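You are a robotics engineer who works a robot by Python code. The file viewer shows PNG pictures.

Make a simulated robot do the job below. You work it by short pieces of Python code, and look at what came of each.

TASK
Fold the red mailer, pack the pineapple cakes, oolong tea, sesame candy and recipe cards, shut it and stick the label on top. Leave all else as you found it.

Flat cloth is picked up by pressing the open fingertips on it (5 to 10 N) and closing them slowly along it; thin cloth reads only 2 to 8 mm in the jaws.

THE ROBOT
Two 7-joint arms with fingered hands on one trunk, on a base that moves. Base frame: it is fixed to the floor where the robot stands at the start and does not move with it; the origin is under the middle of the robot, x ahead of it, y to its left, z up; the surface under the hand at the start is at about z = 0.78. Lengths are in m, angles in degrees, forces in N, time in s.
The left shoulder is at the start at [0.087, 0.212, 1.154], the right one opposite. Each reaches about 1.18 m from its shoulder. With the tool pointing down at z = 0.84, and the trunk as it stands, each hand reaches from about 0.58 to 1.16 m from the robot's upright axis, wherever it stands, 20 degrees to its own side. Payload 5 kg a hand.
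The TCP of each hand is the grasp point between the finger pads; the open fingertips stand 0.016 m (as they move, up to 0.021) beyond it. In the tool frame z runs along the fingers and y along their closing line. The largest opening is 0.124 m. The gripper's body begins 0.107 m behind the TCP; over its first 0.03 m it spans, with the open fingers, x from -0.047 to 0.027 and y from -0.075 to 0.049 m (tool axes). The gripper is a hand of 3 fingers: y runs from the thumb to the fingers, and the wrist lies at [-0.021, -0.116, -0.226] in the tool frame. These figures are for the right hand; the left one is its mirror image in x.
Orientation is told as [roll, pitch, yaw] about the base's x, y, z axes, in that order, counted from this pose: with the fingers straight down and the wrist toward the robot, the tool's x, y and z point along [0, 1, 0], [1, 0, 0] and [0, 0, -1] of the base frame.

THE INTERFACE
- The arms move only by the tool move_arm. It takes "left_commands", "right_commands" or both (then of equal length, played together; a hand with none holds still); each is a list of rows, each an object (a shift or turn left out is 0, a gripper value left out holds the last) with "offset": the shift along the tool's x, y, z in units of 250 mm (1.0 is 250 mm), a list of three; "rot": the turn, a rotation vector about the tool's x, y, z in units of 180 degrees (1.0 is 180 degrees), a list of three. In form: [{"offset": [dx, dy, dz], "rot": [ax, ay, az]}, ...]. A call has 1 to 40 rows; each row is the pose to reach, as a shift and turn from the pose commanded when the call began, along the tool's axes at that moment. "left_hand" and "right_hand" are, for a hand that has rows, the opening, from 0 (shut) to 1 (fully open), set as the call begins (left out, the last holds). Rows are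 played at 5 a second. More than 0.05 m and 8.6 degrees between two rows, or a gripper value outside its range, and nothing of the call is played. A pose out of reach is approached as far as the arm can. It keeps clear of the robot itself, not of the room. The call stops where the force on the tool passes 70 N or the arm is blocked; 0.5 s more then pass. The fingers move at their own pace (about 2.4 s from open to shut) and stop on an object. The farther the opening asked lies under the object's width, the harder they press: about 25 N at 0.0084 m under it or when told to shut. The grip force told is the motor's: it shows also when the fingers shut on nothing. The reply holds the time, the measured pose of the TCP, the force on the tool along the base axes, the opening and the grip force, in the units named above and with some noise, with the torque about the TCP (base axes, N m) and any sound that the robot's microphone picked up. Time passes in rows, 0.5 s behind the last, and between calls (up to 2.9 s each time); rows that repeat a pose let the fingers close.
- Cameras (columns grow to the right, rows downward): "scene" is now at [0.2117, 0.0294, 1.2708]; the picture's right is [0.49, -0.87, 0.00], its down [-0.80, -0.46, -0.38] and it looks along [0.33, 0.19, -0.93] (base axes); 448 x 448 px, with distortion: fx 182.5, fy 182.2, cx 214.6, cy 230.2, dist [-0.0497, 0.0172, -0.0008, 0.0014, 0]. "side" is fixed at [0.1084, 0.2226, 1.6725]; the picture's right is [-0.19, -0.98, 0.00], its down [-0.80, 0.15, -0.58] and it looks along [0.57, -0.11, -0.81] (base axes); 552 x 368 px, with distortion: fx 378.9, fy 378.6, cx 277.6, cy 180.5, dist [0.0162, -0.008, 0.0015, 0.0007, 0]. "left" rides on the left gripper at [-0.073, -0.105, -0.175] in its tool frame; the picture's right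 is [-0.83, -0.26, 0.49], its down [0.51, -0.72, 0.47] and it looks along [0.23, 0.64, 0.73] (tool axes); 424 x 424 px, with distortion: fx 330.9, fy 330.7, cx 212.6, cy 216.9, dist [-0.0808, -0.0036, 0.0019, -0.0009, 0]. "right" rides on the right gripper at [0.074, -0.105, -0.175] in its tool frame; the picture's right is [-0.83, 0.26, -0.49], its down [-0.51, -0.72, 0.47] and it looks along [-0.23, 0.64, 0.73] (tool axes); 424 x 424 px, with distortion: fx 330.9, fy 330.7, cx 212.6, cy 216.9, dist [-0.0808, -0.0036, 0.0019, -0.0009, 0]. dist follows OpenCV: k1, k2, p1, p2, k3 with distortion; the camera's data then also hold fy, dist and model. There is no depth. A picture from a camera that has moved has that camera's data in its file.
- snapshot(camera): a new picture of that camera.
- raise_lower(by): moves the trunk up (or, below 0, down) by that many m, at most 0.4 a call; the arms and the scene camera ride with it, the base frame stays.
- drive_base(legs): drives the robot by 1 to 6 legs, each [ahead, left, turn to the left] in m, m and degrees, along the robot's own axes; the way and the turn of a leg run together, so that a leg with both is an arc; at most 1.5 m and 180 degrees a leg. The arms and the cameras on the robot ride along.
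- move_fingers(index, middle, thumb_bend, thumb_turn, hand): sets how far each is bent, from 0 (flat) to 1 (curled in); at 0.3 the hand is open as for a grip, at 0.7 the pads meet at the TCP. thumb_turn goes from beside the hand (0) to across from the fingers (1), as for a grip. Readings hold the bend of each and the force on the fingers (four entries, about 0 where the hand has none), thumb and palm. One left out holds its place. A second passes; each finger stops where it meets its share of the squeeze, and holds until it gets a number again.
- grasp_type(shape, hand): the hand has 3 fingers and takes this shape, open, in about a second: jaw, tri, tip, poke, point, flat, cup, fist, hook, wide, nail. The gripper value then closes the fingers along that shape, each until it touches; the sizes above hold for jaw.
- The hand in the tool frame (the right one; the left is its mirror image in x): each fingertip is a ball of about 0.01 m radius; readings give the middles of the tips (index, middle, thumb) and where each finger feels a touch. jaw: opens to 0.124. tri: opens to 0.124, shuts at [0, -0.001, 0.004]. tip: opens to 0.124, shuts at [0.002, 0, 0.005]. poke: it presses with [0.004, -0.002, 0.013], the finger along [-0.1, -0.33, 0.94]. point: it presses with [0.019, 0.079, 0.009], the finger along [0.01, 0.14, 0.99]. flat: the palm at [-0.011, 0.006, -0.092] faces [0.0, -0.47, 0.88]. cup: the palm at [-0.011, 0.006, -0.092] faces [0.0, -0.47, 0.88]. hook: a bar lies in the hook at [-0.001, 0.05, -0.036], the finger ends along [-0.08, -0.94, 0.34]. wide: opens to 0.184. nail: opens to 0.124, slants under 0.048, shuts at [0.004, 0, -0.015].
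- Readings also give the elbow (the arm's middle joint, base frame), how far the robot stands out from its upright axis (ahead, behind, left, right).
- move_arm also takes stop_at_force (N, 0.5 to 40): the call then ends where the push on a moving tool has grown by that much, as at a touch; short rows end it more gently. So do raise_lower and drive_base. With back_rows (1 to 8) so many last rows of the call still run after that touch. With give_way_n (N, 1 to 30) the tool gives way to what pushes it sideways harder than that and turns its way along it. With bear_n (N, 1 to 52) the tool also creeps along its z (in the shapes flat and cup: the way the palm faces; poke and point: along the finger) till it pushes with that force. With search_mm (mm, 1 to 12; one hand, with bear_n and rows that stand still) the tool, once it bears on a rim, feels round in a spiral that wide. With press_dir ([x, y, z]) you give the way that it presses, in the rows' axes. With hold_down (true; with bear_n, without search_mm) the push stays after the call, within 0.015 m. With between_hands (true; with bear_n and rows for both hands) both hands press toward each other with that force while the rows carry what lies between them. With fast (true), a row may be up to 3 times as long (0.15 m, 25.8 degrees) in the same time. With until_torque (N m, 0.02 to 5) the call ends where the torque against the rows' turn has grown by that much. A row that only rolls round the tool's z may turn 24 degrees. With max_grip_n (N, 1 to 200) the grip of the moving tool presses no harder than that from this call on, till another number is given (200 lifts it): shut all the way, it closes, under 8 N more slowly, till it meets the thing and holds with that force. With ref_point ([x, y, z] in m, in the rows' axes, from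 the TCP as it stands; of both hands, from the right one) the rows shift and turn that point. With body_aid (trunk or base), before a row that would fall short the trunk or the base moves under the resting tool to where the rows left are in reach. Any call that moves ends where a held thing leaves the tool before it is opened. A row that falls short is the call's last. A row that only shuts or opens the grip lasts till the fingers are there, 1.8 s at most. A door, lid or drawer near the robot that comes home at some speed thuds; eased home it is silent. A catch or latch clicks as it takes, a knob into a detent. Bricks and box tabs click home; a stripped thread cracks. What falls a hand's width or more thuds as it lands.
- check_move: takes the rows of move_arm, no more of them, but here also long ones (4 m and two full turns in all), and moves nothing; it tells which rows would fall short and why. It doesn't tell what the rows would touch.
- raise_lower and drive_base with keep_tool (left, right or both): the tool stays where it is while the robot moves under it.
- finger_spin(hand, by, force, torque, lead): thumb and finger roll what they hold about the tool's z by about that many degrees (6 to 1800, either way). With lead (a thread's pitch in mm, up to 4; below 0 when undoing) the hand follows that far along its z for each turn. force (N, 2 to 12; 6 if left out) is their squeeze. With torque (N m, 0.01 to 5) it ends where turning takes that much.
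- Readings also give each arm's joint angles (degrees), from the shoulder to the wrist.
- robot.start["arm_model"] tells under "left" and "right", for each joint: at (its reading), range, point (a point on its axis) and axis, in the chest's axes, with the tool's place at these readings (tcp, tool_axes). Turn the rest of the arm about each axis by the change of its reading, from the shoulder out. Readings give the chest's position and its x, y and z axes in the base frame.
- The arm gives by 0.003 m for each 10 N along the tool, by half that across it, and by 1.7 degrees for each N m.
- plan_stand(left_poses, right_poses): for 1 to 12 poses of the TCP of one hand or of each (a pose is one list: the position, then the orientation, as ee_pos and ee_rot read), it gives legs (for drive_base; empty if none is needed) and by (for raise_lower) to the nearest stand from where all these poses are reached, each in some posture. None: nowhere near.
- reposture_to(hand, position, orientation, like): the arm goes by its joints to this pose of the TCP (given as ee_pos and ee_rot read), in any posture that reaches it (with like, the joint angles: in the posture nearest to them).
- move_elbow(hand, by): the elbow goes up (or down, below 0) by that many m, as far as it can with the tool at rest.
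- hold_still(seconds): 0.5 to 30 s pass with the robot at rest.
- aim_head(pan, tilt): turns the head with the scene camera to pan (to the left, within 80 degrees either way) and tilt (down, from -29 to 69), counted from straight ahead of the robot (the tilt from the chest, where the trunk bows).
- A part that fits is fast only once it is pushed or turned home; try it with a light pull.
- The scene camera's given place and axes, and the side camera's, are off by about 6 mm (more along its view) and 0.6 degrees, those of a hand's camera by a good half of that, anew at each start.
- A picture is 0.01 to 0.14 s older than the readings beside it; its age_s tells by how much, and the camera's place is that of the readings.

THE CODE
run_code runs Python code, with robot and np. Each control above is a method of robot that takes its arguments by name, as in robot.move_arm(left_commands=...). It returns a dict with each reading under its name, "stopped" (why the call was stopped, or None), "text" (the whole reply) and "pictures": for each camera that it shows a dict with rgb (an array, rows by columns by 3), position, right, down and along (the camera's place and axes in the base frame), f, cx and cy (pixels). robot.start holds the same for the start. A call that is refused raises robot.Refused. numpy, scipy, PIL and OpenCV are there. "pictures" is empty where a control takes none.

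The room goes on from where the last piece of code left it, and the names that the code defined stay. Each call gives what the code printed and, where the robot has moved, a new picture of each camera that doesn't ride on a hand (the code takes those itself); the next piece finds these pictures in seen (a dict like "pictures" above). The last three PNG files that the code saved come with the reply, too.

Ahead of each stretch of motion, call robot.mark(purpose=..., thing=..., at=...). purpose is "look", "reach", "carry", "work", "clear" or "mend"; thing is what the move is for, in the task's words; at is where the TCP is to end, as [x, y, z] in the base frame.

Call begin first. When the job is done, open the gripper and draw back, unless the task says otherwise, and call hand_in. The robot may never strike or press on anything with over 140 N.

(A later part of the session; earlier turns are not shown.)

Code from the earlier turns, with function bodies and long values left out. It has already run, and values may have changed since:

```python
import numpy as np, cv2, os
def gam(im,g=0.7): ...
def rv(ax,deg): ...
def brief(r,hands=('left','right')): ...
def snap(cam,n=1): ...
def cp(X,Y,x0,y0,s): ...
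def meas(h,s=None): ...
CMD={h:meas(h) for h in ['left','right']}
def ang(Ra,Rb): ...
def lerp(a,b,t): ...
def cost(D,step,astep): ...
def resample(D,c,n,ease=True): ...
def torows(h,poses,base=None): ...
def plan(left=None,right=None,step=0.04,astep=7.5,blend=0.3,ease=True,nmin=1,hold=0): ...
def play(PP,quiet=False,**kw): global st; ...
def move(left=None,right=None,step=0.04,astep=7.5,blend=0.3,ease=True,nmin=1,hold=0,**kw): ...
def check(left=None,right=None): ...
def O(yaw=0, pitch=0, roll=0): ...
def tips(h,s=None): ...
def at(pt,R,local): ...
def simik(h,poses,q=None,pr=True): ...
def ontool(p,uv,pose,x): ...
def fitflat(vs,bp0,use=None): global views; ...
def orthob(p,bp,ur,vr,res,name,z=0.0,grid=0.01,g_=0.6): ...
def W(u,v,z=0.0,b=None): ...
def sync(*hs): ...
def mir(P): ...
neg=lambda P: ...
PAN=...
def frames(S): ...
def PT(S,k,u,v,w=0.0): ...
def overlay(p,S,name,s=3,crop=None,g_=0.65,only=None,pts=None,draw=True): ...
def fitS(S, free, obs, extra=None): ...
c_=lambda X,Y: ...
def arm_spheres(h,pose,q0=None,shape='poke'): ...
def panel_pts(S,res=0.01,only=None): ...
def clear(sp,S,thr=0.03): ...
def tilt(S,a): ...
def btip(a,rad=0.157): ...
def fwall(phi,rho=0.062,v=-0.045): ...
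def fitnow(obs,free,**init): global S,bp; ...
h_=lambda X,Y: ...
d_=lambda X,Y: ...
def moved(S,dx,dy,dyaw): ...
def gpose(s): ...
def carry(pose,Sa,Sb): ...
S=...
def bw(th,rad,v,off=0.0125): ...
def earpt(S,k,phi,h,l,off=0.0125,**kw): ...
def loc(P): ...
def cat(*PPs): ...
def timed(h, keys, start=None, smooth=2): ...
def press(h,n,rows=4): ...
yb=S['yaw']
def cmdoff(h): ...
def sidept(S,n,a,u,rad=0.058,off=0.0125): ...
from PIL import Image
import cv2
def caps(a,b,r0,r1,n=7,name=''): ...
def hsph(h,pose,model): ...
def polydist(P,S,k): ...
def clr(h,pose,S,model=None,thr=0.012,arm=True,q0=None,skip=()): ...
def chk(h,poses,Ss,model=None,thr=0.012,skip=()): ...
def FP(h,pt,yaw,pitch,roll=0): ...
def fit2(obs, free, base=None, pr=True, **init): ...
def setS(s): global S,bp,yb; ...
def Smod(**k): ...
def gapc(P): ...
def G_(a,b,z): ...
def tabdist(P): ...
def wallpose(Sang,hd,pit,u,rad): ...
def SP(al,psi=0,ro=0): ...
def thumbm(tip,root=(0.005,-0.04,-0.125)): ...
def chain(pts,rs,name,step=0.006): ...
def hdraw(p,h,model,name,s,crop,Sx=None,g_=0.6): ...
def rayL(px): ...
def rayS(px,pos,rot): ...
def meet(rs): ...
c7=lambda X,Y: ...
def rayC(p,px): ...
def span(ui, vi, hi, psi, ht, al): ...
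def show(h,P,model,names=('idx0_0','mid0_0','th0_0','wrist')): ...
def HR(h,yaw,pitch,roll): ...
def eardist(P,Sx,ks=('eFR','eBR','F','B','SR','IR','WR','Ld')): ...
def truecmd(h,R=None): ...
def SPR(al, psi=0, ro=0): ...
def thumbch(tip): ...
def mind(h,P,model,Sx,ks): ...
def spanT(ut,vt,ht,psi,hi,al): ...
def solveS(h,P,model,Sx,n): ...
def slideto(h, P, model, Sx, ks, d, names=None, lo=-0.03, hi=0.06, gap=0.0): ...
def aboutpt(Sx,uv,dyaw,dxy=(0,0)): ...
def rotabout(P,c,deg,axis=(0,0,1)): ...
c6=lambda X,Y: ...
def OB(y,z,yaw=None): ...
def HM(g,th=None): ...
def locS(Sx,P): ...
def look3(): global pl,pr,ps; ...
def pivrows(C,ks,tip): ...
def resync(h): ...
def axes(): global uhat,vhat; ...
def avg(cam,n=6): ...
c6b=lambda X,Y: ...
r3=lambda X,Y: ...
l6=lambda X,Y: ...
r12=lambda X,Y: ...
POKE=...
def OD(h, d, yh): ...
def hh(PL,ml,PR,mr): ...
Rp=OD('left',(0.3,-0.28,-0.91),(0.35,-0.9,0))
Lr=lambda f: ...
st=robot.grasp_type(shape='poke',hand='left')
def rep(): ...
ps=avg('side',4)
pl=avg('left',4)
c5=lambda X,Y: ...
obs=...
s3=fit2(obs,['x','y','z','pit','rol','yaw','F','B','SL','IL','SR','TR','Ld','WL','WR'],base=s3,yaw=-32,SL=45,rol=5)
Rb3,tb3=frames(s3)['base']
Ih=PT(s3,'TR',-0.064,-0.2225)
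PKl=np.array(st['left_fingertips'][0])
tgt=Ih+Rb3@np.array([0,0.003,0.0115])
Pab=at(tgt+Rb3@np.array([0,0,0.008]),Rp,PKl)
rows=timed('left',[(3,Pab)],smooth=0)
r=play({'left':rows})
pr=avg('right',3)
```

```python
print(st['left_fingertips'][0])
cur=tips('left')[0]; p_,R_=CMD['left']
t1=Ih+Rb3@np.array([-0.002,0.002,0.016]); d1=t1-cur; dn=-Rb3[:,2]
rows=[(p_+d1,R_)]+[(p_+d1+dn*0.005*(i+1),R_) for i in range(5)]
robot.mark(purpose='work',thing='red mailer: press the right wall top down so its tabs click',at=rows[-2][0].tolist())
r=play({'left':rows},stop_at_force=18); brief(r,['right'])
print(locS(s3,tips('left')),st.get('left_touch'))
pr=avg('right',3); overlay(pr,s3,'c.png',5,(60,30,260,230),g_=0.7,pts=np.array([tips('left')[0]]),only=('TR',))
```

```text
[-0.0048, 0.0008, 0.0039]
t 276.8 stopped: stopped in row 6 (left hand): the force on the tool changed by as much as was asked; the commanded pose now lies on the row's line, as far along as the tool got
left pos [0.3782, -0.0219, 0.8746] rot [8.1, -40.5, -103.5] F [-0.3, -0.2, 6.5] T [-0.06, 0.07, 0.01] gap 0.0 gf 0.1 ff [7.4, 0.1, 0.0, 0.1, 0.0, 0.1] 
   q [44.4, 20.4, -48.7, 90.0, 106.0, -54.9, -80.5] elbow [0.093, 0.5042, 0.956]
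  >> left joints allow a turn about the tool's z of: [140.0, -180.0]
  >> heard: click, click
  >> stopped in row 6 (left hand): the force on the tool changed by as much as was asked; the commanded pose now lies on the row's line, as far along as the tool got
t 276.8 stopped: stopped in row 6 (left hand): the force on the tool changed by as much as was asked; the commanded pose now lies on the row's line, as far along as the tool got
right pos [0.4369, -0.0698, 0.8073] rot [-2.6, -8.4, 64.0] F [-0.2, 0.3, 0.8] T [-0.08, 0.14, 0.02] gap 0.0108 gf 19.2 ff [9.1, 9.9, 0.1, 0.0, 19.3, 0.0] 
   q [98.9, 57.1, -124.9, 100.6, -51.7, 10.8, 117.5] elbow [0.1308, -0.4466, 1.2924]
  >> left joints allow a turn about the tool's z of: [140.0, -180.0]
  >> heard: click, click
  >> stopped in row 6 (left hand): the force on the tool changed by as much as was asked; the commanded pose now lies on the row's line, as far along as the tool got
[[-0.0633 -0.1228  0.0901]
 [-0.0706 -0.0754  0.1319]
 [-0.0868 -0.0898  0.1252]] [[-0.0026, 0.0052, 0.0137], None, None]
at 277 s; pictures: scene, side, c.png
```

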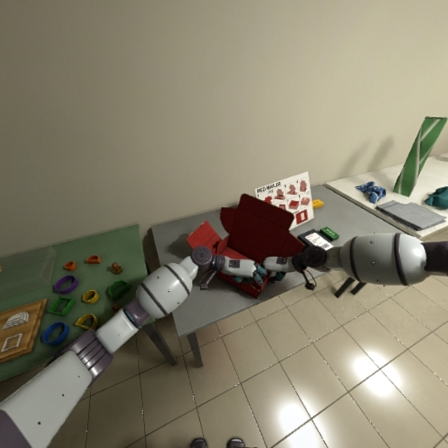

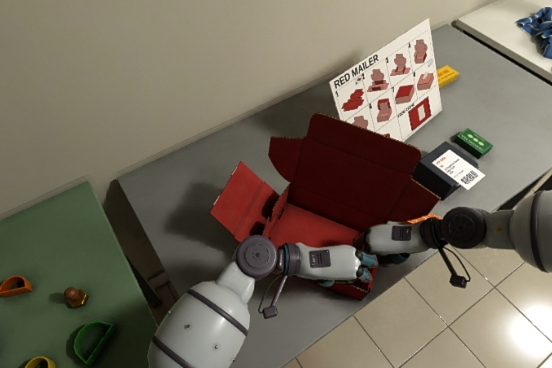

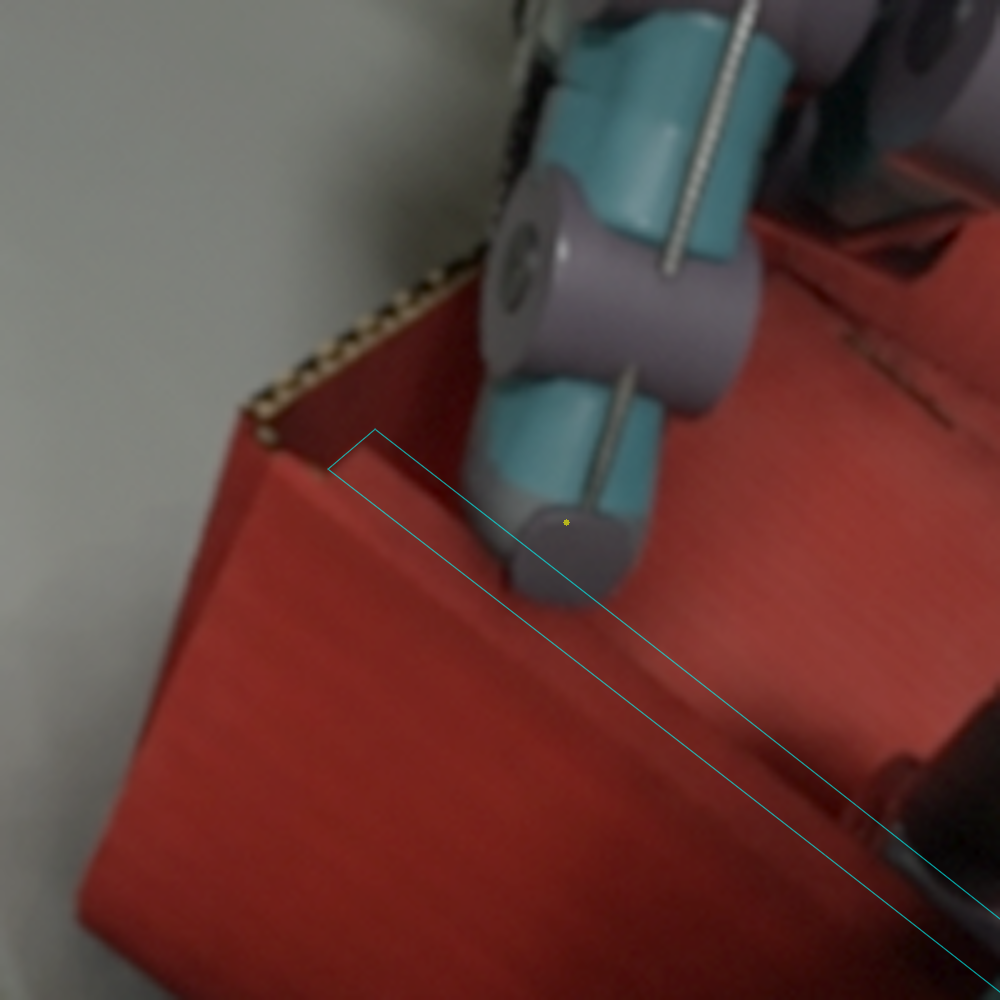

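```python
resync('left')
pR_,RR_=CMD['right']; print(pR_,meas('right')[0],ang(RR_,meas('right')[1]))
pinch=pR_+RR_@np.array([0,-0.003,0.003]); print(locS(s3,[pinch]))
def OL(e,psi,yaw):
    # left hand: y_t elevation e pointing to -v, yawed by psi toward +u
    e=np.radians(e); Rz=rv([0,0,1],psi)
    return OB(Rz@np.array([0,-np.cos(e),np.sin(e)]),Rz@np.array([0,-np.sin(e),-np.cos(e)]),yaw)
FT=np.array([0.0035,0.0395,0.005]); TT=np.array([0,-0.0405,0.004])
for yw,cx,cy in ((0,0.50,0.03),(10,0.51,0.03),(20,0.52,0.03)):
    Sx=dict(S,x=cx,y=cy,z=0.7825,pit=0,rol=0,yaw=yw,F=85,B=84,SL=44,IL=0,TL=0,SR=89,TR=105,IR=75,eFL=80,eBL=80)
    w=lambda u,v,h: PT(Sx,'base',u,v,h)
    Rr_=rv([0,0,1],yw+33)@rv(rv([0,0,1],-30)@np.array([1.0,0,0]),-7)@RR_
    Pr=at(w(0.012,-0.127,0.019),Rr_,(0,-0.003,0.003))
    print('yaw',yw); chk('right',[lerp(CMD['right'],Pr,f) for f in np.linspace(0.125,1,8)][:],Sx,HM(0.01),thr=0.02,skip=tuple(PAN))
    for psi in (25,):
        seq=[at(w(0.0,0.275,0.16),OL(45,psi,yw),FT),at(w(0.0,0.27,0.105),OL(48,psi,yw),FT),at(w(0.0,0.19,0.125),OL(48,psi,yw),FT),at(w(0.0,0.1415,0.05),OL(48,psi*0.6,yw),TT),at(w(0.0,0.1415,0.04),OL(35,psi*0.3,yw),TT),at(w(0.0,0.1415,0.03),OL(22,0,yw),TT),at(w(0.0,0.1415,0.016),OL(10,0,yw),(0,-0.025,0.004))]
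        chk('left',seq,Sx,HM(0.06),thr=0.04,skip=tuple(PAN))
```

```text
[ 0.43778022 -0.07016344  0.80807339] [ 0.4369 -0.0698  0.8073] 1.6889255993489753
[[ 0.0124 -0.1279  0.0189]]
yaw 0
0 [ 0.447 -0.073  0.808] [  93   58 -115   97  -50   18  110]  {'grey': ('th0_0', 0.0122)}
1 [ 0.456 -0.076  0.807] [  91   57 -113   94  -48   24  106]  {'grey': ('th0_0', 0.012)}
2 [ 0.465 -0.079  0.807] [  90   56 -111   91  -47   29  102]  {'grey': ('th0_0', 0.0118)}
3 [ 0.475 -0.082  0.806] [  90   54 -109   88  -47   34   98]  {'grey': ('th0_0', 0.0116)}
4 [ 0.484 -0.085  0.806] [  90   52 -108   84  -46   39   95]  {'grey': ('th0_0', 0.0114)}
5 [ 0.493 -0.088  0.806] [  90   50 -108   81  -46   43   91]  {'grey': ('th0_0', 0.0112)}
6 [ 0.502 -0.091  0.805] [  90   48 -107   78  -45   48   88]  {'grey': ('idx0_0', 0.0107)}
7 [ 0.512 -0.094  0.805] [  90   46 -107   74  -45   52   85]  {'grey': ('idx0_0', 0.0101)}
0 [0.484 0.332 0.918] [ 31  43 -24  93 123 -47 -80]  {}
1 [0.484 0.326 0.861] [ 29  38 -22  86 126 -51 -89]  {'grey': ('th0_0', 0.0394), 'ring': ('wrist', 0.0033), 'stamp2': ('ball', 0.0017), 'stamp1': ('wrist', 0.0334), 'green': ('ball', 0.023)}
2 [0.484 0.246 0.881] [ 31  35 -27  92 120 -43 -83]  {'ring': ('wrist', 0.0236), 'green': ('ball', 0.033), 'stamp2': ('ball', -0.015)}
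3 [0.506 0.148 0.865] [ 40  27 -34  82 119 -50 -86]  {'green': ('ball', 0.0194), 'stamp2': ('ball2', -0.0172), 'ring': ('ball', -0.0055)}
4 [0.504 0.141 0.849] [ 49  29 -44  80 110 -53 -77]  {'grey': ('th0_0', 0.0333), 'ring': ('ball', 0.02), 'stamp2': ('ball2', 0.0293)}
5 [0.5   0.135 0.831] [ 56  28 -53  78 102 -59 -71]  {'grey': ('th0_0', 0.0234)}
6 [0.5   0.148 0.807] [ 61  29 -60  79  92 -59 -62]  {'grey': ('th0_0', 0.0068)}
yaw 10
0 [ 0.451 -0.073  0.808] [  92   58 -114   96  -49   20  108]  {'grey': ('th0_0', 0.0122)}
1 [ 0.464 -0.075  0.807] [  90   56 -111   92  -47   27  103]  {'grey': ('th0_0', 0.012)}
2 [ 0.477 -0.078  0.807] [  89   54 -108   88  -46   33   98]  {'grey': ('th0_0', 0.0118)}
3 [ 0.49  -0.08   0.806] [  89   52 -107   83  -45   40   93]  {'grey': ('th0_0', 0.0116)}
4 [ 0.503 -0.083  0.806] [  89   49 -106   78  -45   46   88]  {'grey': ('th0_0', 0.0114)}
5 [ 0.517 -0.085  0.806] [  89   46 -105   73  -44   52   84]  {'grey': ('th0_0', 0.0113)}
6 [ 0.53  -0.088  0.805] [  89   43 -105   68  -44   58   80]  {'grey': ('idx0_0', 0.0107)}
7 [ 0.543 -0.09   0.805] [  89   40 -105   63  -45   63   75]  {'grey': ('idx0_0', 0.0101)}
0 [0.441 0.325 0.918] [ 21  47 -21 106 117 -31 -74]  {}
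1 [0.443 0.319 0.861] [ 18  39 -18  99 121 -36 -86]  {'grey': ('th0_0', 0.0394), 'ring': ('wrist', 0.0126), 'stamp2': ('wrist', 0.0107), 'green': ('ball', 0.0198)}
2 [0.457 0.24  0.881] [ 23  38 -27 102 114 -28 -77]  {'green': ('ball', 0.0316), 'stamp2': ('ball', 0.0102)}
3 [0.496 0.147 0.865] [ 34  29 -34  90 114 -37 -81]  {'green': ('ball', 0.0148), 'stamp2': ('ball2', -0.014), 'ring': ('ball', 0.0203)}
4 [0.495 0.14  0.849] [ 45  32 -45  88 104 -41 -68]  {'grey': ('th0_0', 0.0333), 'stamp2': ('ball2', 0.016), 'ring': ('ball', 0.0268)}
5 [0.492 0.134 0.831] [ 54  32 -55  86  96 -48 -59]  {'grey': ('th0_0', 0.0234)}
6 [0.49  0.146 0.807] [ 59  32 -62  86  86 -51 -48]  {'grey': ('th0_0', 0.0068)}
yaw 20
0 [ 0.455 -0.072  0.808] [  91   57 -113   95  -48   22  107]  {'grey': ('th0_0', 0.0122)}
1 [ 0.472 -0.073  0.807] [  89   55 -109   90  -46   30  100]  {'grey': ('th0_0', 0.012)}
2 [ 0.489 -0.075  0.807] [  88   52 -106   84  -45   38   94]  {'grey': ('th0_0', 0.0118)}
3 [ 0.506 -0.076  0.806] [  88   49 -105   78  -44   45   88]  {'grey': ('th0_0', 0.0116)}
4 [ 0.522 -0.078  0.806] [  88   45 -104   72  -44   53   83]  {'grey': ('th0_0', 0.0115)}
5 [ 0.539 -0.08   0.806] [  88   41 -104   65  -44   60   77]  {'grey': ('th0_0', 0.0113)}
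6 [ 0.556 -0.081  0.805] [  88   37 -103   58  -44   67   71]  {'grey': ('idx0_0', 0.0107)}
7 [ 0.573 -0.083  0.805] [  88   32 -103   49  -45   74   65]  {'grey': ('idx0_0', 0.0101)}
0 [0.401 0.308 0.918] [ 14  52 -26 116 103 -11 -58]  {}
1 [0.404 0.303 0.861] [  8  38 -16 109 111 -22 -79]  {'grey': ('th0_0', 0.0394), 'stamp2': ('wrist', 0.0109)}
2 [0.431 0.227 0.881] [ 21  42 -34 110  97  -8 -60]  {}
3 [0.485 0.143 0.865] [ 30  30 -35  97 103 -23 -71]  {'green': ('ball', 0.0119), 'stamp2': ('ball', 0.0025)}
4 [0.486 0.136 0.849] [ 42  35 -48  96  91 -28 -52]  {'grey': ('th0_0', 0.0333), 'stamp2': ('ball2', 0.0182)}
5 [0.484 0.129 0.831] [ 51  34 -56  93  84 -39 -43]  {'grey': ('th0_0', 0.0234)}
6 [0.48  0.14  0.807] [ 56  33 -61  92  73 -46 -31]  {'grey': ('th0_0', 0.0068)}
at 277 s; pictures: scene, side
```

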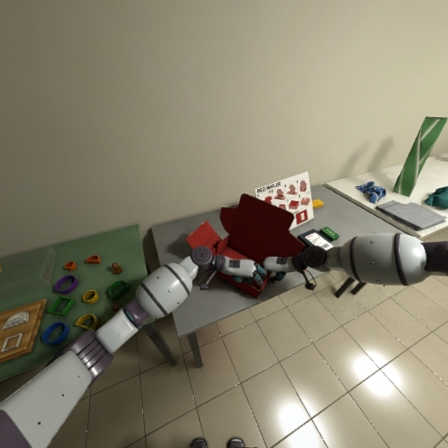

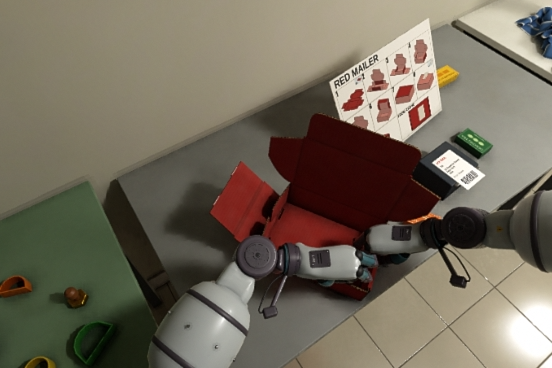

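```python
def finep(seq,ds=0.04,da=7):
    out=[]
    for a,b in zip(seq[:-1],seq[1:]):
        n=max(1,int(np.ceil(max(np.linalg.norm(a[0]-b[0])/ds,ang(a[1],b[1])/da)))); out+=[lerp(a,b,(i+1)/n) for i in range(n)]
    return out
def worst(h,poses,Sx,model,skip,q=None):
    best={}
    for i,P in enumerate(poses):
        b,q,err=clr(h,P,Sx,model,0.06,True,q,skip)
        for k,v in b.items():
            if k not in best or v[1]<best[k][1]: best[k]=(v[0],v[1],i)
        if err>0.002: best['ERR']=(i,err)
    return best,q
for yw,cx,cy in ((0,0.49,0.0),(8,0.485,0.0),(15,0.485,0.005)):
  for e0,psi in ((40,10),(40,25),(36,20)):
    Sx=dict(S,x=cx,y=cy,z=0.7825,pit=0,rol=0,yaw=yw,F=85,B=84,SL=44,IL=0,TL=0,SR=89,TR=105,IR=75,eFL=80,eBL=80)
    w=lambda u,v,h: PT(Sx,'base',u,v,h)
    seq0=finep([CMD['left'],(CMD['left'][0]+[-0.01,0.02,0.07],CMD['left'][1]),at(w(0.0,0.275,0.17),OL(e0,psi,yw),FT)])
    b0,q0=worst('left',seq0,Sx,POKE,tuple(PAN))
    seq=finep([seq0[-1],at(w(0.0,0.27,0.105),OL(e0,psi,yw),FT),at(w(0.0,0.19,0.125),OL(e0,psi,yw),FT),at(w(0.0,0.1415,0.05),OL(e0,psi*0.6,yw),TT),at(w(0.0,0.1415,0.03),OL(22,0,yw),TT),at(w(0.0,0.1415,0.016),OL(10,0,yw),(0,-0.025,0.004))])
    b,q=worst('left',seq,Sx,HM(0.06),tuple(PAN)+('grey',),q0)
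    print(yw,e0,psi,np.round(q0).astype(int),np.round(q).astype(int),b)
```

```text
0 40 10 [ 42  42 -31  88 121 -62 -79] [ 60  26 -59  80  89 -59 -59] {'stamp2': ('ball2', 0.0123, 5), 'ring': ('ball', 0.0139, 6), 'stamp1': ('wrist', 0.0549, 1), 'green': ('ball', 0.0463, 7)}
0 40 25 [ 33  45 -28  99 114 -43 -69] [ 59  26 -59  80  89 -59 -59] {'stamp2': ('ball2', 0.006, 6), 'ring': ('ball', 0.025, 7), 'green': ('ball', 0.0431, 7)}
0 36 20 [ 38  46 -31  97 113 -48 -68] [ 59  26 -59  80  88 -60 -59] {'ring': ('ball', 0.031, 6), 'stamp2': ('ball2', 0.0207, 6), 'green': ('ball', 0.0568, 7)}
8 40 10 [ 32  47 -27 101 119 -48 -74] [ 57  30 -60  88  82 -53 -46] {'stamp2': ('ball2', 0.0062, 6), 'ring': ('ball', 0.03, 7), 'green': ('ball', 0.0425, 7)}
8 40 25 [ 25  51 -28 111 107 -28 -60] [ 57  30 -60  88  82 -53 -46] {'stamp2': ('ball2', 0.0122, 7), 'ring': ('ball', 0.0429, 7), 'green': ('ball', 0.0417, 7)}
8 36 20 [ 30  52 -30 109 107 -35 -59] [ 57  29 -59  88  81 -53 -46] {'ring': ('ball', 0.0456, 7), 'stamp2': ('ball2', 0.0219, 7), 'green': ('ball', 0.055, 7)}
15 40 10 [ 24  51 -26 110 115 -37 -69] [ 55  32 -60  93  74 -49 -35] {'ring': ('wrist', 0.0462, 1), 'stamp2': ('ball', 0.0122, 6), 'green': ('ball', 0.0417, 7)}
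15 40 25 [ 21  56 -31 119  91 -15 -42] [ 58  33 -65  93  76 -46 -34] {'stamp2': ('ball2', 0.0229, 7), 'green': ('ball', 0.05, 7), 'ring': ('ball', 0.0593, 8)}
15 36 20 [ 25  57 -32 117  95 -22 -45] [ 55  32 -60  93  74 -49 -35] {'stamp2': ('ball2', 0.0268, 7), 'green': ('ball', 0.057, 7)}
at 277 s; pictures: none, as the robot has not moved
```

```python
Sg=dict(S,x=0.485,y=0.0,z=0.7825,pit=0,rol=0,yaw=8,F=85,B=84,SL=44,IL=0,TL=0,SR=89,TR=105,IR=75,eFL=80,eBL=80)
w=lambda u,v,h: PT(Sg,'base',u,v,h)
Rr_=rv([0,0,1],43)@rv(rv([0,0,1],-32)@np.array([1.0,0,0]),-7)@RR_
Pr=at(w(0.012,-0.127,0.0185),Rr_,(0,-0.003,0.003))
pl0,Rl0=CMD['left']
Ph=at(w(0.0,0.28,0.175),OL(36,20,8),FT)
Lr=lambda f: lerp((pl0,Rl0),Ph,f)[1]
rl=timed('left',[(1,(pl0+[0,0,0.018],Rl0)),(3,(pl0+[-0.005,0.025,0.075],Lr(0.1))),(8,((pl0+Ph[0])/2+[-0.02,0.03,0.06],Lr(0.6))),(13,Ph)],smooth=1)
rr=timed('right',[(2,CMD['right']),(12,Pr),(13,Pr)],smooth=1)
for i in (0,2,4,6,8,10,12):
    f=np.clip((i-1)/10,0,1); pp_=rr[i][0]+rr[i][1]@np.array([0,-0.003,0.003]); yw=-35+43*f
    c=pp_-rv([0,0,1],yw)@np.array([0.012,-0.127,0]); Si=dict(Sg,x=c[0],y=c[1],yaw=yw,rol=3*(1-f))
    print(i,clr('left',rl[i],Si,POKE,0.02)[0],hh(rl[i],POKE,rr[i],HM(0.01)),[np.round(PT(Si,'base',*uv)[:2],3).tolist() for uv in PAN['base'][3][:2]])
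check(left=rl,right=rr)
```

```text
0 {} (0.034, 'mid1_4', 'idx2_8') [[0.354, -0.018], [0.496, -0.118]]
2 {} (0.069, 'idx0_0', 'idx2_8') [[0.358, -0.03], [0.507, -0.118]]
4 {} (0.127, 'idx0_0', 'idx2_8') [[0.368, -0.054], [0.528, -0.119]]
6 {} (0.198, 'idx0_0', 'idx2_8') [[0.379, -0.078], [0.547, -0.119]]
8 {} (0.262, 'idx0_0', 'idx2_5') [[0.393, -0.103], [0.565, -0.118]]
10 {} (0.317, 'idx0_0', 'idx1_5') [[0.409, -0.129], [0.581, -0.117]]
12 {} (0.365, 'idx0_0', 'mid1_5') [[0.417, -0.141], [0.589, -0.117]]
left : every row is in reach
left fingertips at the last pose, as now bent (base frame): [[0.425, 0.301, 0.939], [0.421, 0.345, 0.985], [0.404, 0.331, 0.979]]
right : every row is in reach
right fingertips at the last pose, as now bent (base frame): [[0.501, -0.116, 0.801], [0.523, -0.113, 0.808], [0.515, -0.139, 0.8]]
at 277 s; pictures: scene, side
```

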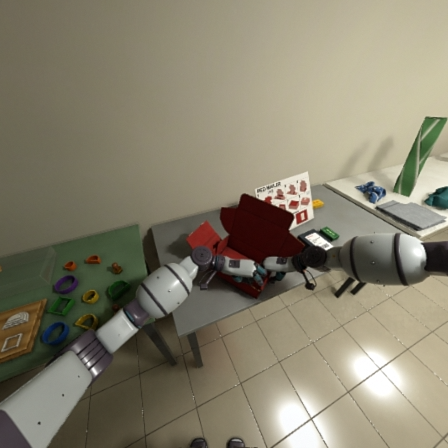

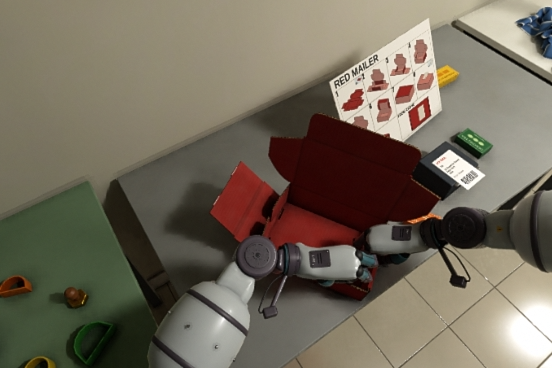

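```python
robot.mark(purpose='reach',thing='red mailer: left side wall (right hand turns the box to suit)',at=Ph[0].tolist())
r=play({'left':rl,'right':rr})
st=robot.grasp_type(shape='jaw',hand='left'); brief(st)
rep()
ps=avg('side',4); pl=avg('left',3); pr=avg('right',3)
overlay(ps,S,'a.png',4,(150,100,450,340),g_=0.55,draw=False)
overlay(pl,S,'b.png',2,None,g_=0.6,draw=False)
overlay(pr,S,'c.png',2,None,g_=0.7,draw=False)
```

```text
t 280.0 stopped: None
left pos [0.4269, 0.3055, 0.9413] rot [0.2, -35.6, -62.3] F [0.0, -0.1, -0.1] T [0.0, 0.01, 0.02] gap 0.0 gf 0.1 ff [0.0, 0.0, 0.0, 0.0, 0.0, 0.1] 
   q [30.1, 52.4, -30.1, 109.2, 106.6, -35.1, -58.0] elbow [-0.0466, 0.7289, 1.0562]
right pos [0.5133, -0.1226, 0.806] rot [-1.0, -1.9, 106.9] F [-0.4, 0.1, 2.7] T [-0.04, 0.06, 0.01] gap 0.0111 gf 19.7 ff [11.2, 9.5, 0.1, 0.1, 19.4, 0.1] 
   q [90.5, 44.5, -107.7, 68.1, -44.7, 61.6, 75.8] elbow [0.2041, -0.3706, 1.2421]
  >> left joints allow a turn about the tool's z of: [160.0, -10.0]
  >> right joints allow a turn about the tool's z of: [60.0, -290.0]
t 280.9 stopped: None
left pos [0.4269, 0.3055, 0.9415] rot [0.3, -35.6, -62.4] F [0.3, -0.9, 0.5] T [-0.04, 0.03, -0.01] gap 0.1146 gf 0.0 ff [0.1, 0.0, 0.0, 0.0, 0.0, 0.0] 
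   q [30.2, 52.4, -30.1, 109.2, 106.5, -35.1, -58.0] elbow [-0.0466, 0.7289, 1.0562]
right pos [0.5133, -0.1225, 0.806] rot [-1.0, -1.9, 106.8] F [-0.5, -0.3, 2.6] T [-0.06, 0.06, -0.06] gap 0.0111 gf 20.2 ff [11.2, 9.3, 0.0, 0.0, 19.6, 0.1] 
   q [90.5, 44.5, -107.7, 68.2, -44.7, 61.5, 75.8] elbow [0.2041, -0.3706, 1.2421]
L [[-0.115, 0.176, 0.192], [-0.101, 0.193, 0.194], [-0.198, 0.25, 0.117]] R [[0.088, -0.134, 0.019], [0.107, -0.123, 0.027], [0.108, -0.151, 0.019]]
left [[-0.0073, 0.0654, 0.0063], [0.0146, 0.0675, 0.0051], [-0.0002, -0.0683, 0.0031]] [0.32, 0.32, 0.35, 0.98] None
right [[0.0086, 0.0104, 0.0043], [-0.0128, 0.0065, -0.0028], [0.0044, -0.0159, 0.0039]] [0.7, 0.73, 0.68, 1.0] [[0.0108, 0.0039, 0.0044], [-0.0094, -0.0012, -0.0005], [0.0021, -0.0084, 0.0053]]
at 281 s; pictures: scene, side, a.png, b.png, c.png
```

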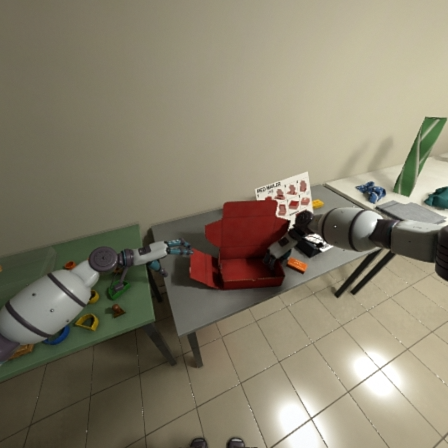

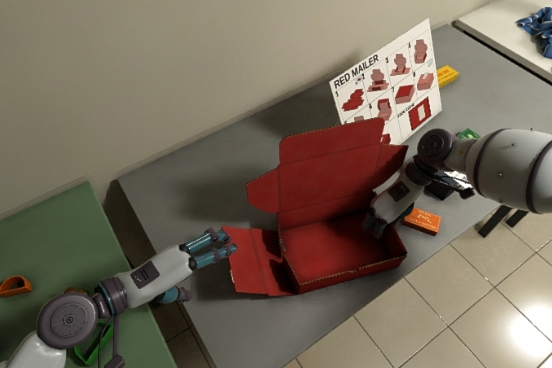

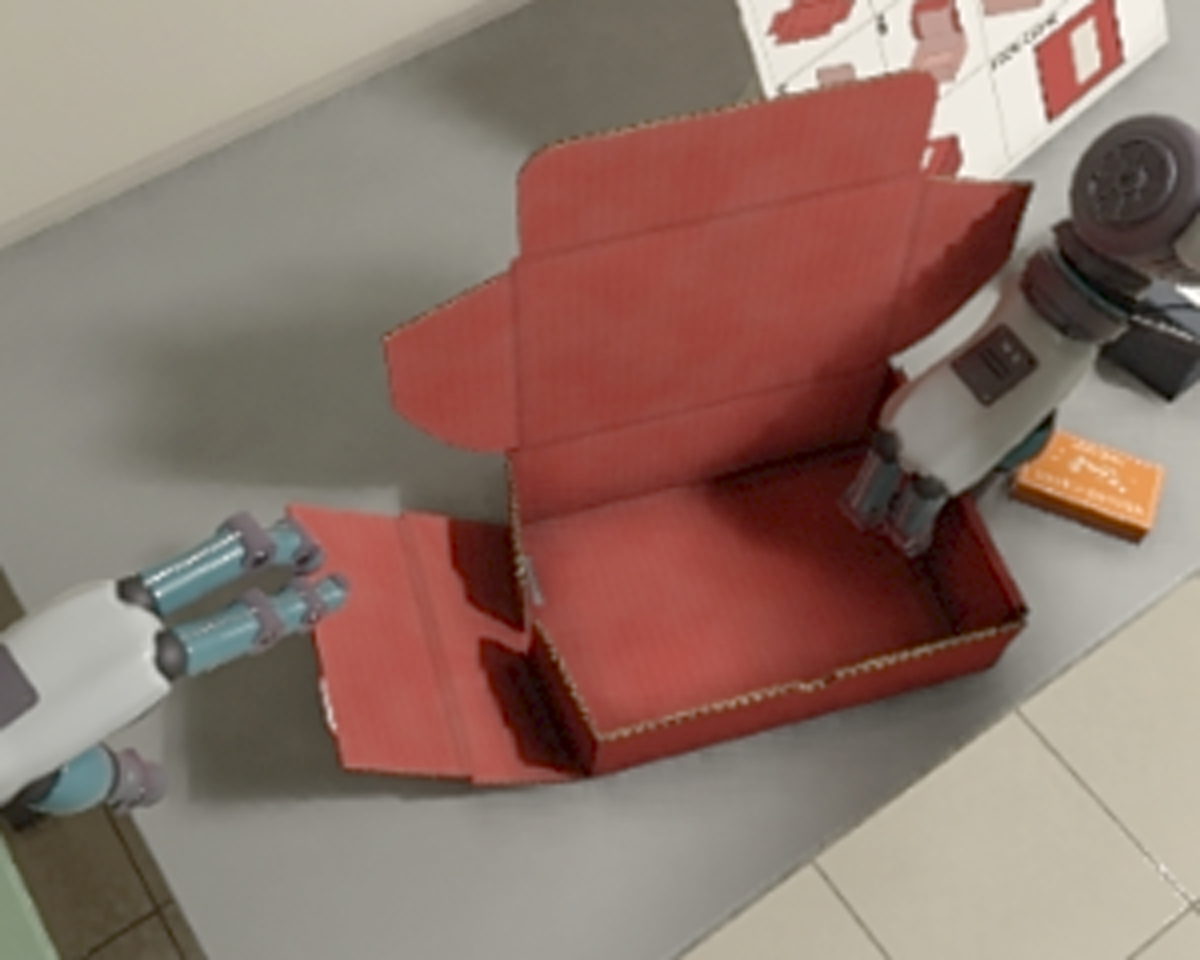

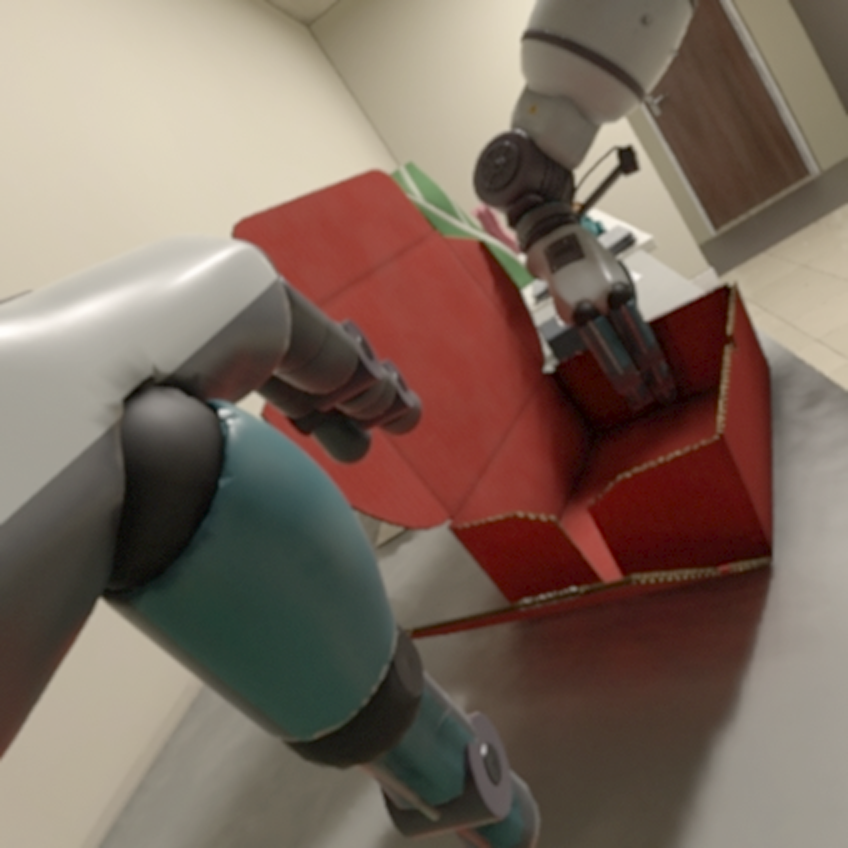

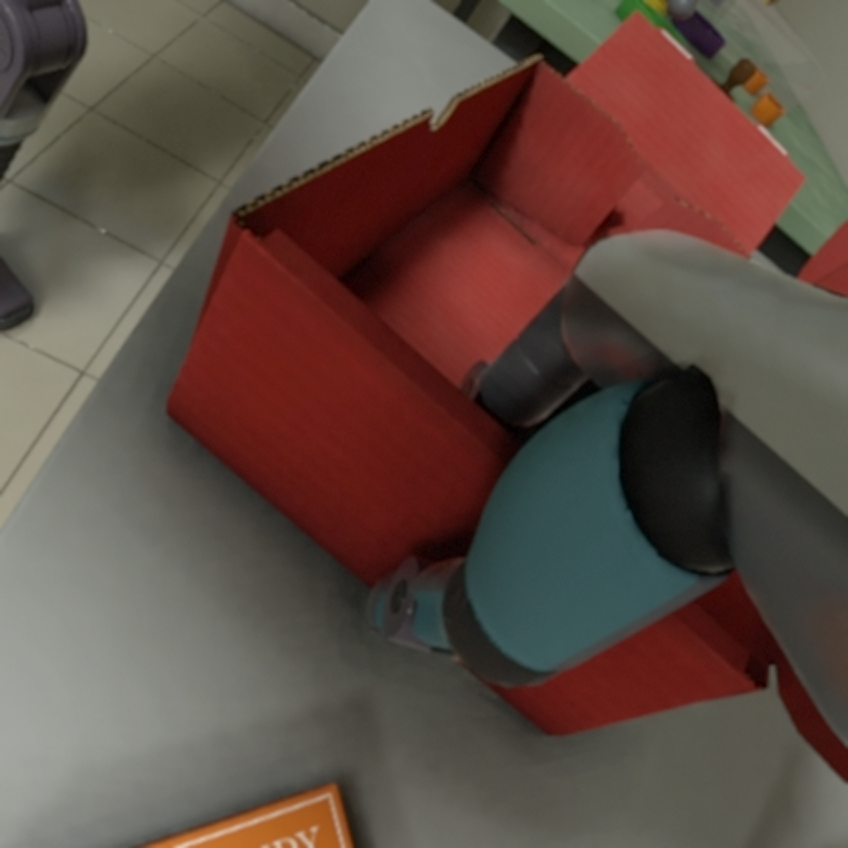

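```python
c4=lambda X,Y: cp(X,Y,150,100,4)
obs=[(ps,c4(385,338),'WL',0.305,0.1935),(ps,c4(512,264),'Ld',0.339,0.1195),(ps,c4(922,172),'Ld',0.339,-0.1195),(ps,c4(1032,185),'WR',0.305,-0.1935),(ps,c4(287,506),'IL',0.081,0.3015),(ps,c4(343,769),'IL',-0.081,0.3015),(ps,c4(472,783),'SL',-0.0875,0.2145),(ps,c4(402,513),'SL',0.0875,0.2145),
(ps,c4(512,450),'B',0.1696,0.1273),(ps,c4(892,365),'B',0.1696,-0.1273),(ps,c4(598,738),'F',-0.1696,0.1273),(ps,c4(1022,622),'F',-0.1696,-0.1273),(ps,c4(590,776),'base',-0.0866,0.1302),(ps,c4(992,668),'base',-0.0866,-0.1302),
(pr,h_(167,412),'SR',-0.0875,-0.1302),(pr,h_(552,735),'SR',0.0875,-0.1302),(pr,h_(238,213),'F',-0.1696,-0.1273),(pr,h_(540,58),'F',-0.1696,0.1273),(pr,h_(637,13),'IL',-0.081,0.3015),(pr,h_(803,179),'IL',0.081,0.3015),
(pl,h_(772,560),'base',-0.0866,0.1302),(pl,h_(722,437),'F',-0.1696,0.1273),(pl,h_(735,287),'F',-0.1696,-0.1273),(pl,h_(452,527),'B',0.1696,0.1273)]
s4=fit2(obs,['x','y','z','pit','rol','yaw','F','B','SL','IL','Ld','WL','WR'],base=Sg)
print(locS(s4,tips('left')),locS(s4,tips('right')))
setS(dict(s4,pit=0,rol=0,z=0.7825)); axes()
overlay(ps,s4,'a.png',4,(150,100,450,340),g_=0.55)
```

```text
{'x': 0.4928, 'y': 0.0003, 'z': 0.7811, 'pit': -0.0999, 'rol': -0.2401, 'yaw': 4.1657, 'F': 84.7217, 'B': 85.0073, 'SL': 37.7238, 'IL': 2.8638, 'Ld': -0.6417, 'WL': 2.0926, 'WR': -2.5699} res [-0.6, 0.2, -0.1, -0.3, 1.4, -0.2, 0.2, -0.1, 0.4, -0.2, 0.5, 0.1, 0.5, 0.2, 0.3, 0.4, -1.0, 1.2, 0.1, -0.6, 0.4, 1.1, 1.4, 1.2, -1.2, 1.5, -0.5, 0.7, 1.6, -0.6, -0.2, -0.2, 0.9, 1.0, 0.1, 1.4, -0.1, 1.4, 1.4, 2.3, 1.1, -0.7, 0.9, -2.8, 1.5, -3.9, -0.5, -1.2]
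[[-0.0272  0.2533  0.1944]
 [-0.0068  0.2612  0.1967]
 [-0.0648  0.3579  0.1197]] [[ 0.001  -0.1156  0.0203]
 [ 0.0227 -0.115   0.0276]
 [ 0.0108 -0.1403  0.0198]]
at 281 s; pictures: a.png
```

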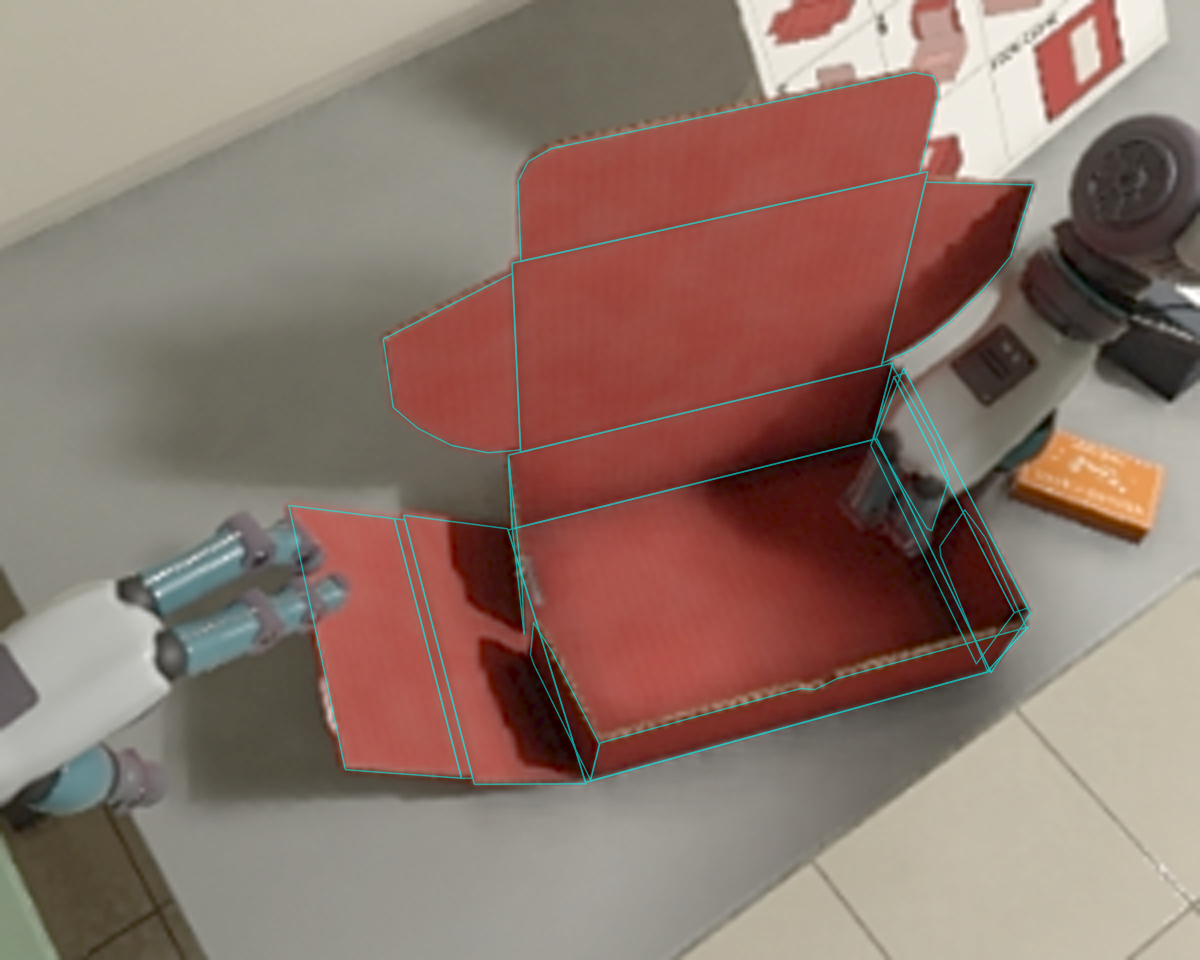

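```python
FTl=FT.copy(); R36=OL(36,18,yb)
keys=[(2,at(W(0.0,0.296,0.135),R36,FT)),(4,at(W(0.005,0.29,0.088),R36,FT)),(7,at(W(0.008,0.245,0.10),R36,FT)),(10,at(W(0.01,0.20,0.117),R36,FT)),(12,at(W(0.01,0.168,0.122),R36,FT))]
rows=timed('left',keys,smooth=1)
chk('left',rows[:5],Smod(IL=3),HM(0.07),thr=0.012)
print(worst('left',rows,S,HM(0.06),tuple(PAN)))
robot.mark(purpose='work',thing='red mailer: raise the left side wall',at=rows[-1][0].tolist())
r=play({'left':rows},left_hand=0.06/0.124); brief(r,['right'])
rep()
def look4():
    global ps,pl,pr
    ps=avg('side',2); pl=snap('left'); pr=snap('right')
    overlay(ps,S,'a.png',5,(190,130,430,330),g_=0.55,draw=False)
    Image.fromarray(np.hstack([cv2.resize(gam(pl['rgb'],0.65),None,fx=2,fy=2,interpolation=cv2.INTER_CUBIC),cv2.resize(gam(pr['rgb'],0.65),None,fx=2,fy=2,interpolation=cv2.INTER_CUBIC)])).save('c.png')
look4()
```

```text
0 [0.441 0.316 0.918] [ 31  50 -29 103 112 -41 -66]  {}
1 [0.452 0.323 0.897] [ 32  47 -29  98 114 -45 -71]  {}
2 [0.458 0.324 0.875] [ 32  45 -29  95 115 -47 -74]  {'IL': ('idx0_0', 0.0119)}
3 [0.46  0.318 0.858] [ 32  44 -29  93 114 -47 -76]  {'IL': ('idx0_2', 0.0029)}
4 [0.462 0.306 0.855] [ 32  43 -30  93 113 -46 -75]  {'IL': ('idx0_2', -0.0091)}
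({'grey': ('th0_0', 0.0391, 4), 'ring': ('wrist', 0.039, 4), 'stamp2': ('ball', 0.0231, 7)}, array([ 38.90930906,  38.51467597, -38.71940988,  97.34624513,
       102.19851525, -38.99814512, -62.03252782]))
t 284.1 stopped: None
left pos [0.4744, 0.1994, 0.8871] rot [0.5, -35.7, -68.2] F [0.3, 1.5, 0.7] T [-0.01, -0.02, 0.04] gap 0.0595 gf 0.0 ff [0.0, 0.4, 0.0, 0.0, 0.0, 0.1] 
   q [38.6, 38.4, -38.2, 97.7, 100.9, -39.3, -61.3] elbow [0.0269, 0.6437, 1.0028]
  >> left joints allow a turn about the tool's z of: [160.0, -20.0]
t 284.1 stopped: None
right pos [0.5122, -0.1228, 0.8048] rot [-0.9, -1.8, 106.8] F [0.1, -0.8, 0.6] T [-0.09, 0.02, -0.02] gap 0.0114 gf 20.4 ff [9.9, 10.0, 0.1, 0.1, 20.6, 0.0] 
   q [90.6, 44.5, -107.8, 68.1, -44.8, 61.6, 75.9] elbow [0.2041, -0.3706, 1.2421]
  >> left joints allow a turn about the tool's z of: [160.0, -20.0]
L [[-0.001, 0.164, 0.124], [0.022, 0.172, 0.124], [-0.013, 0.229, 0.078]] R [[-0.0, -0.116, 0.018], [0.021, -0.115, 0.026], [0.01, -0.14, 0.018]]
left [[-0.0086, 0.0397, 0.0045], [0.0159, 0.0397, 0.0046], [0.0001, -0.0409, 0.0039]] [0.51, 0.51, 0.51, 1.0] [None, [0.0137, 0.0647, -0.0045], None]
right [[0.0086, 0.0104, 0.0043], [-0.0128, 0.0065, -0.0028], [0.0044, -0.0159, 0.0039]] [0.7, 0.73, 0.68, 1.0] [[0.0108, 0.0028, 0.0043], [-0.0103, -0.0011, 0.0003], [0.0021, -0.0076, 0.0054]]
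at 284 s; pictures: scene, side, a.png, c.png
```

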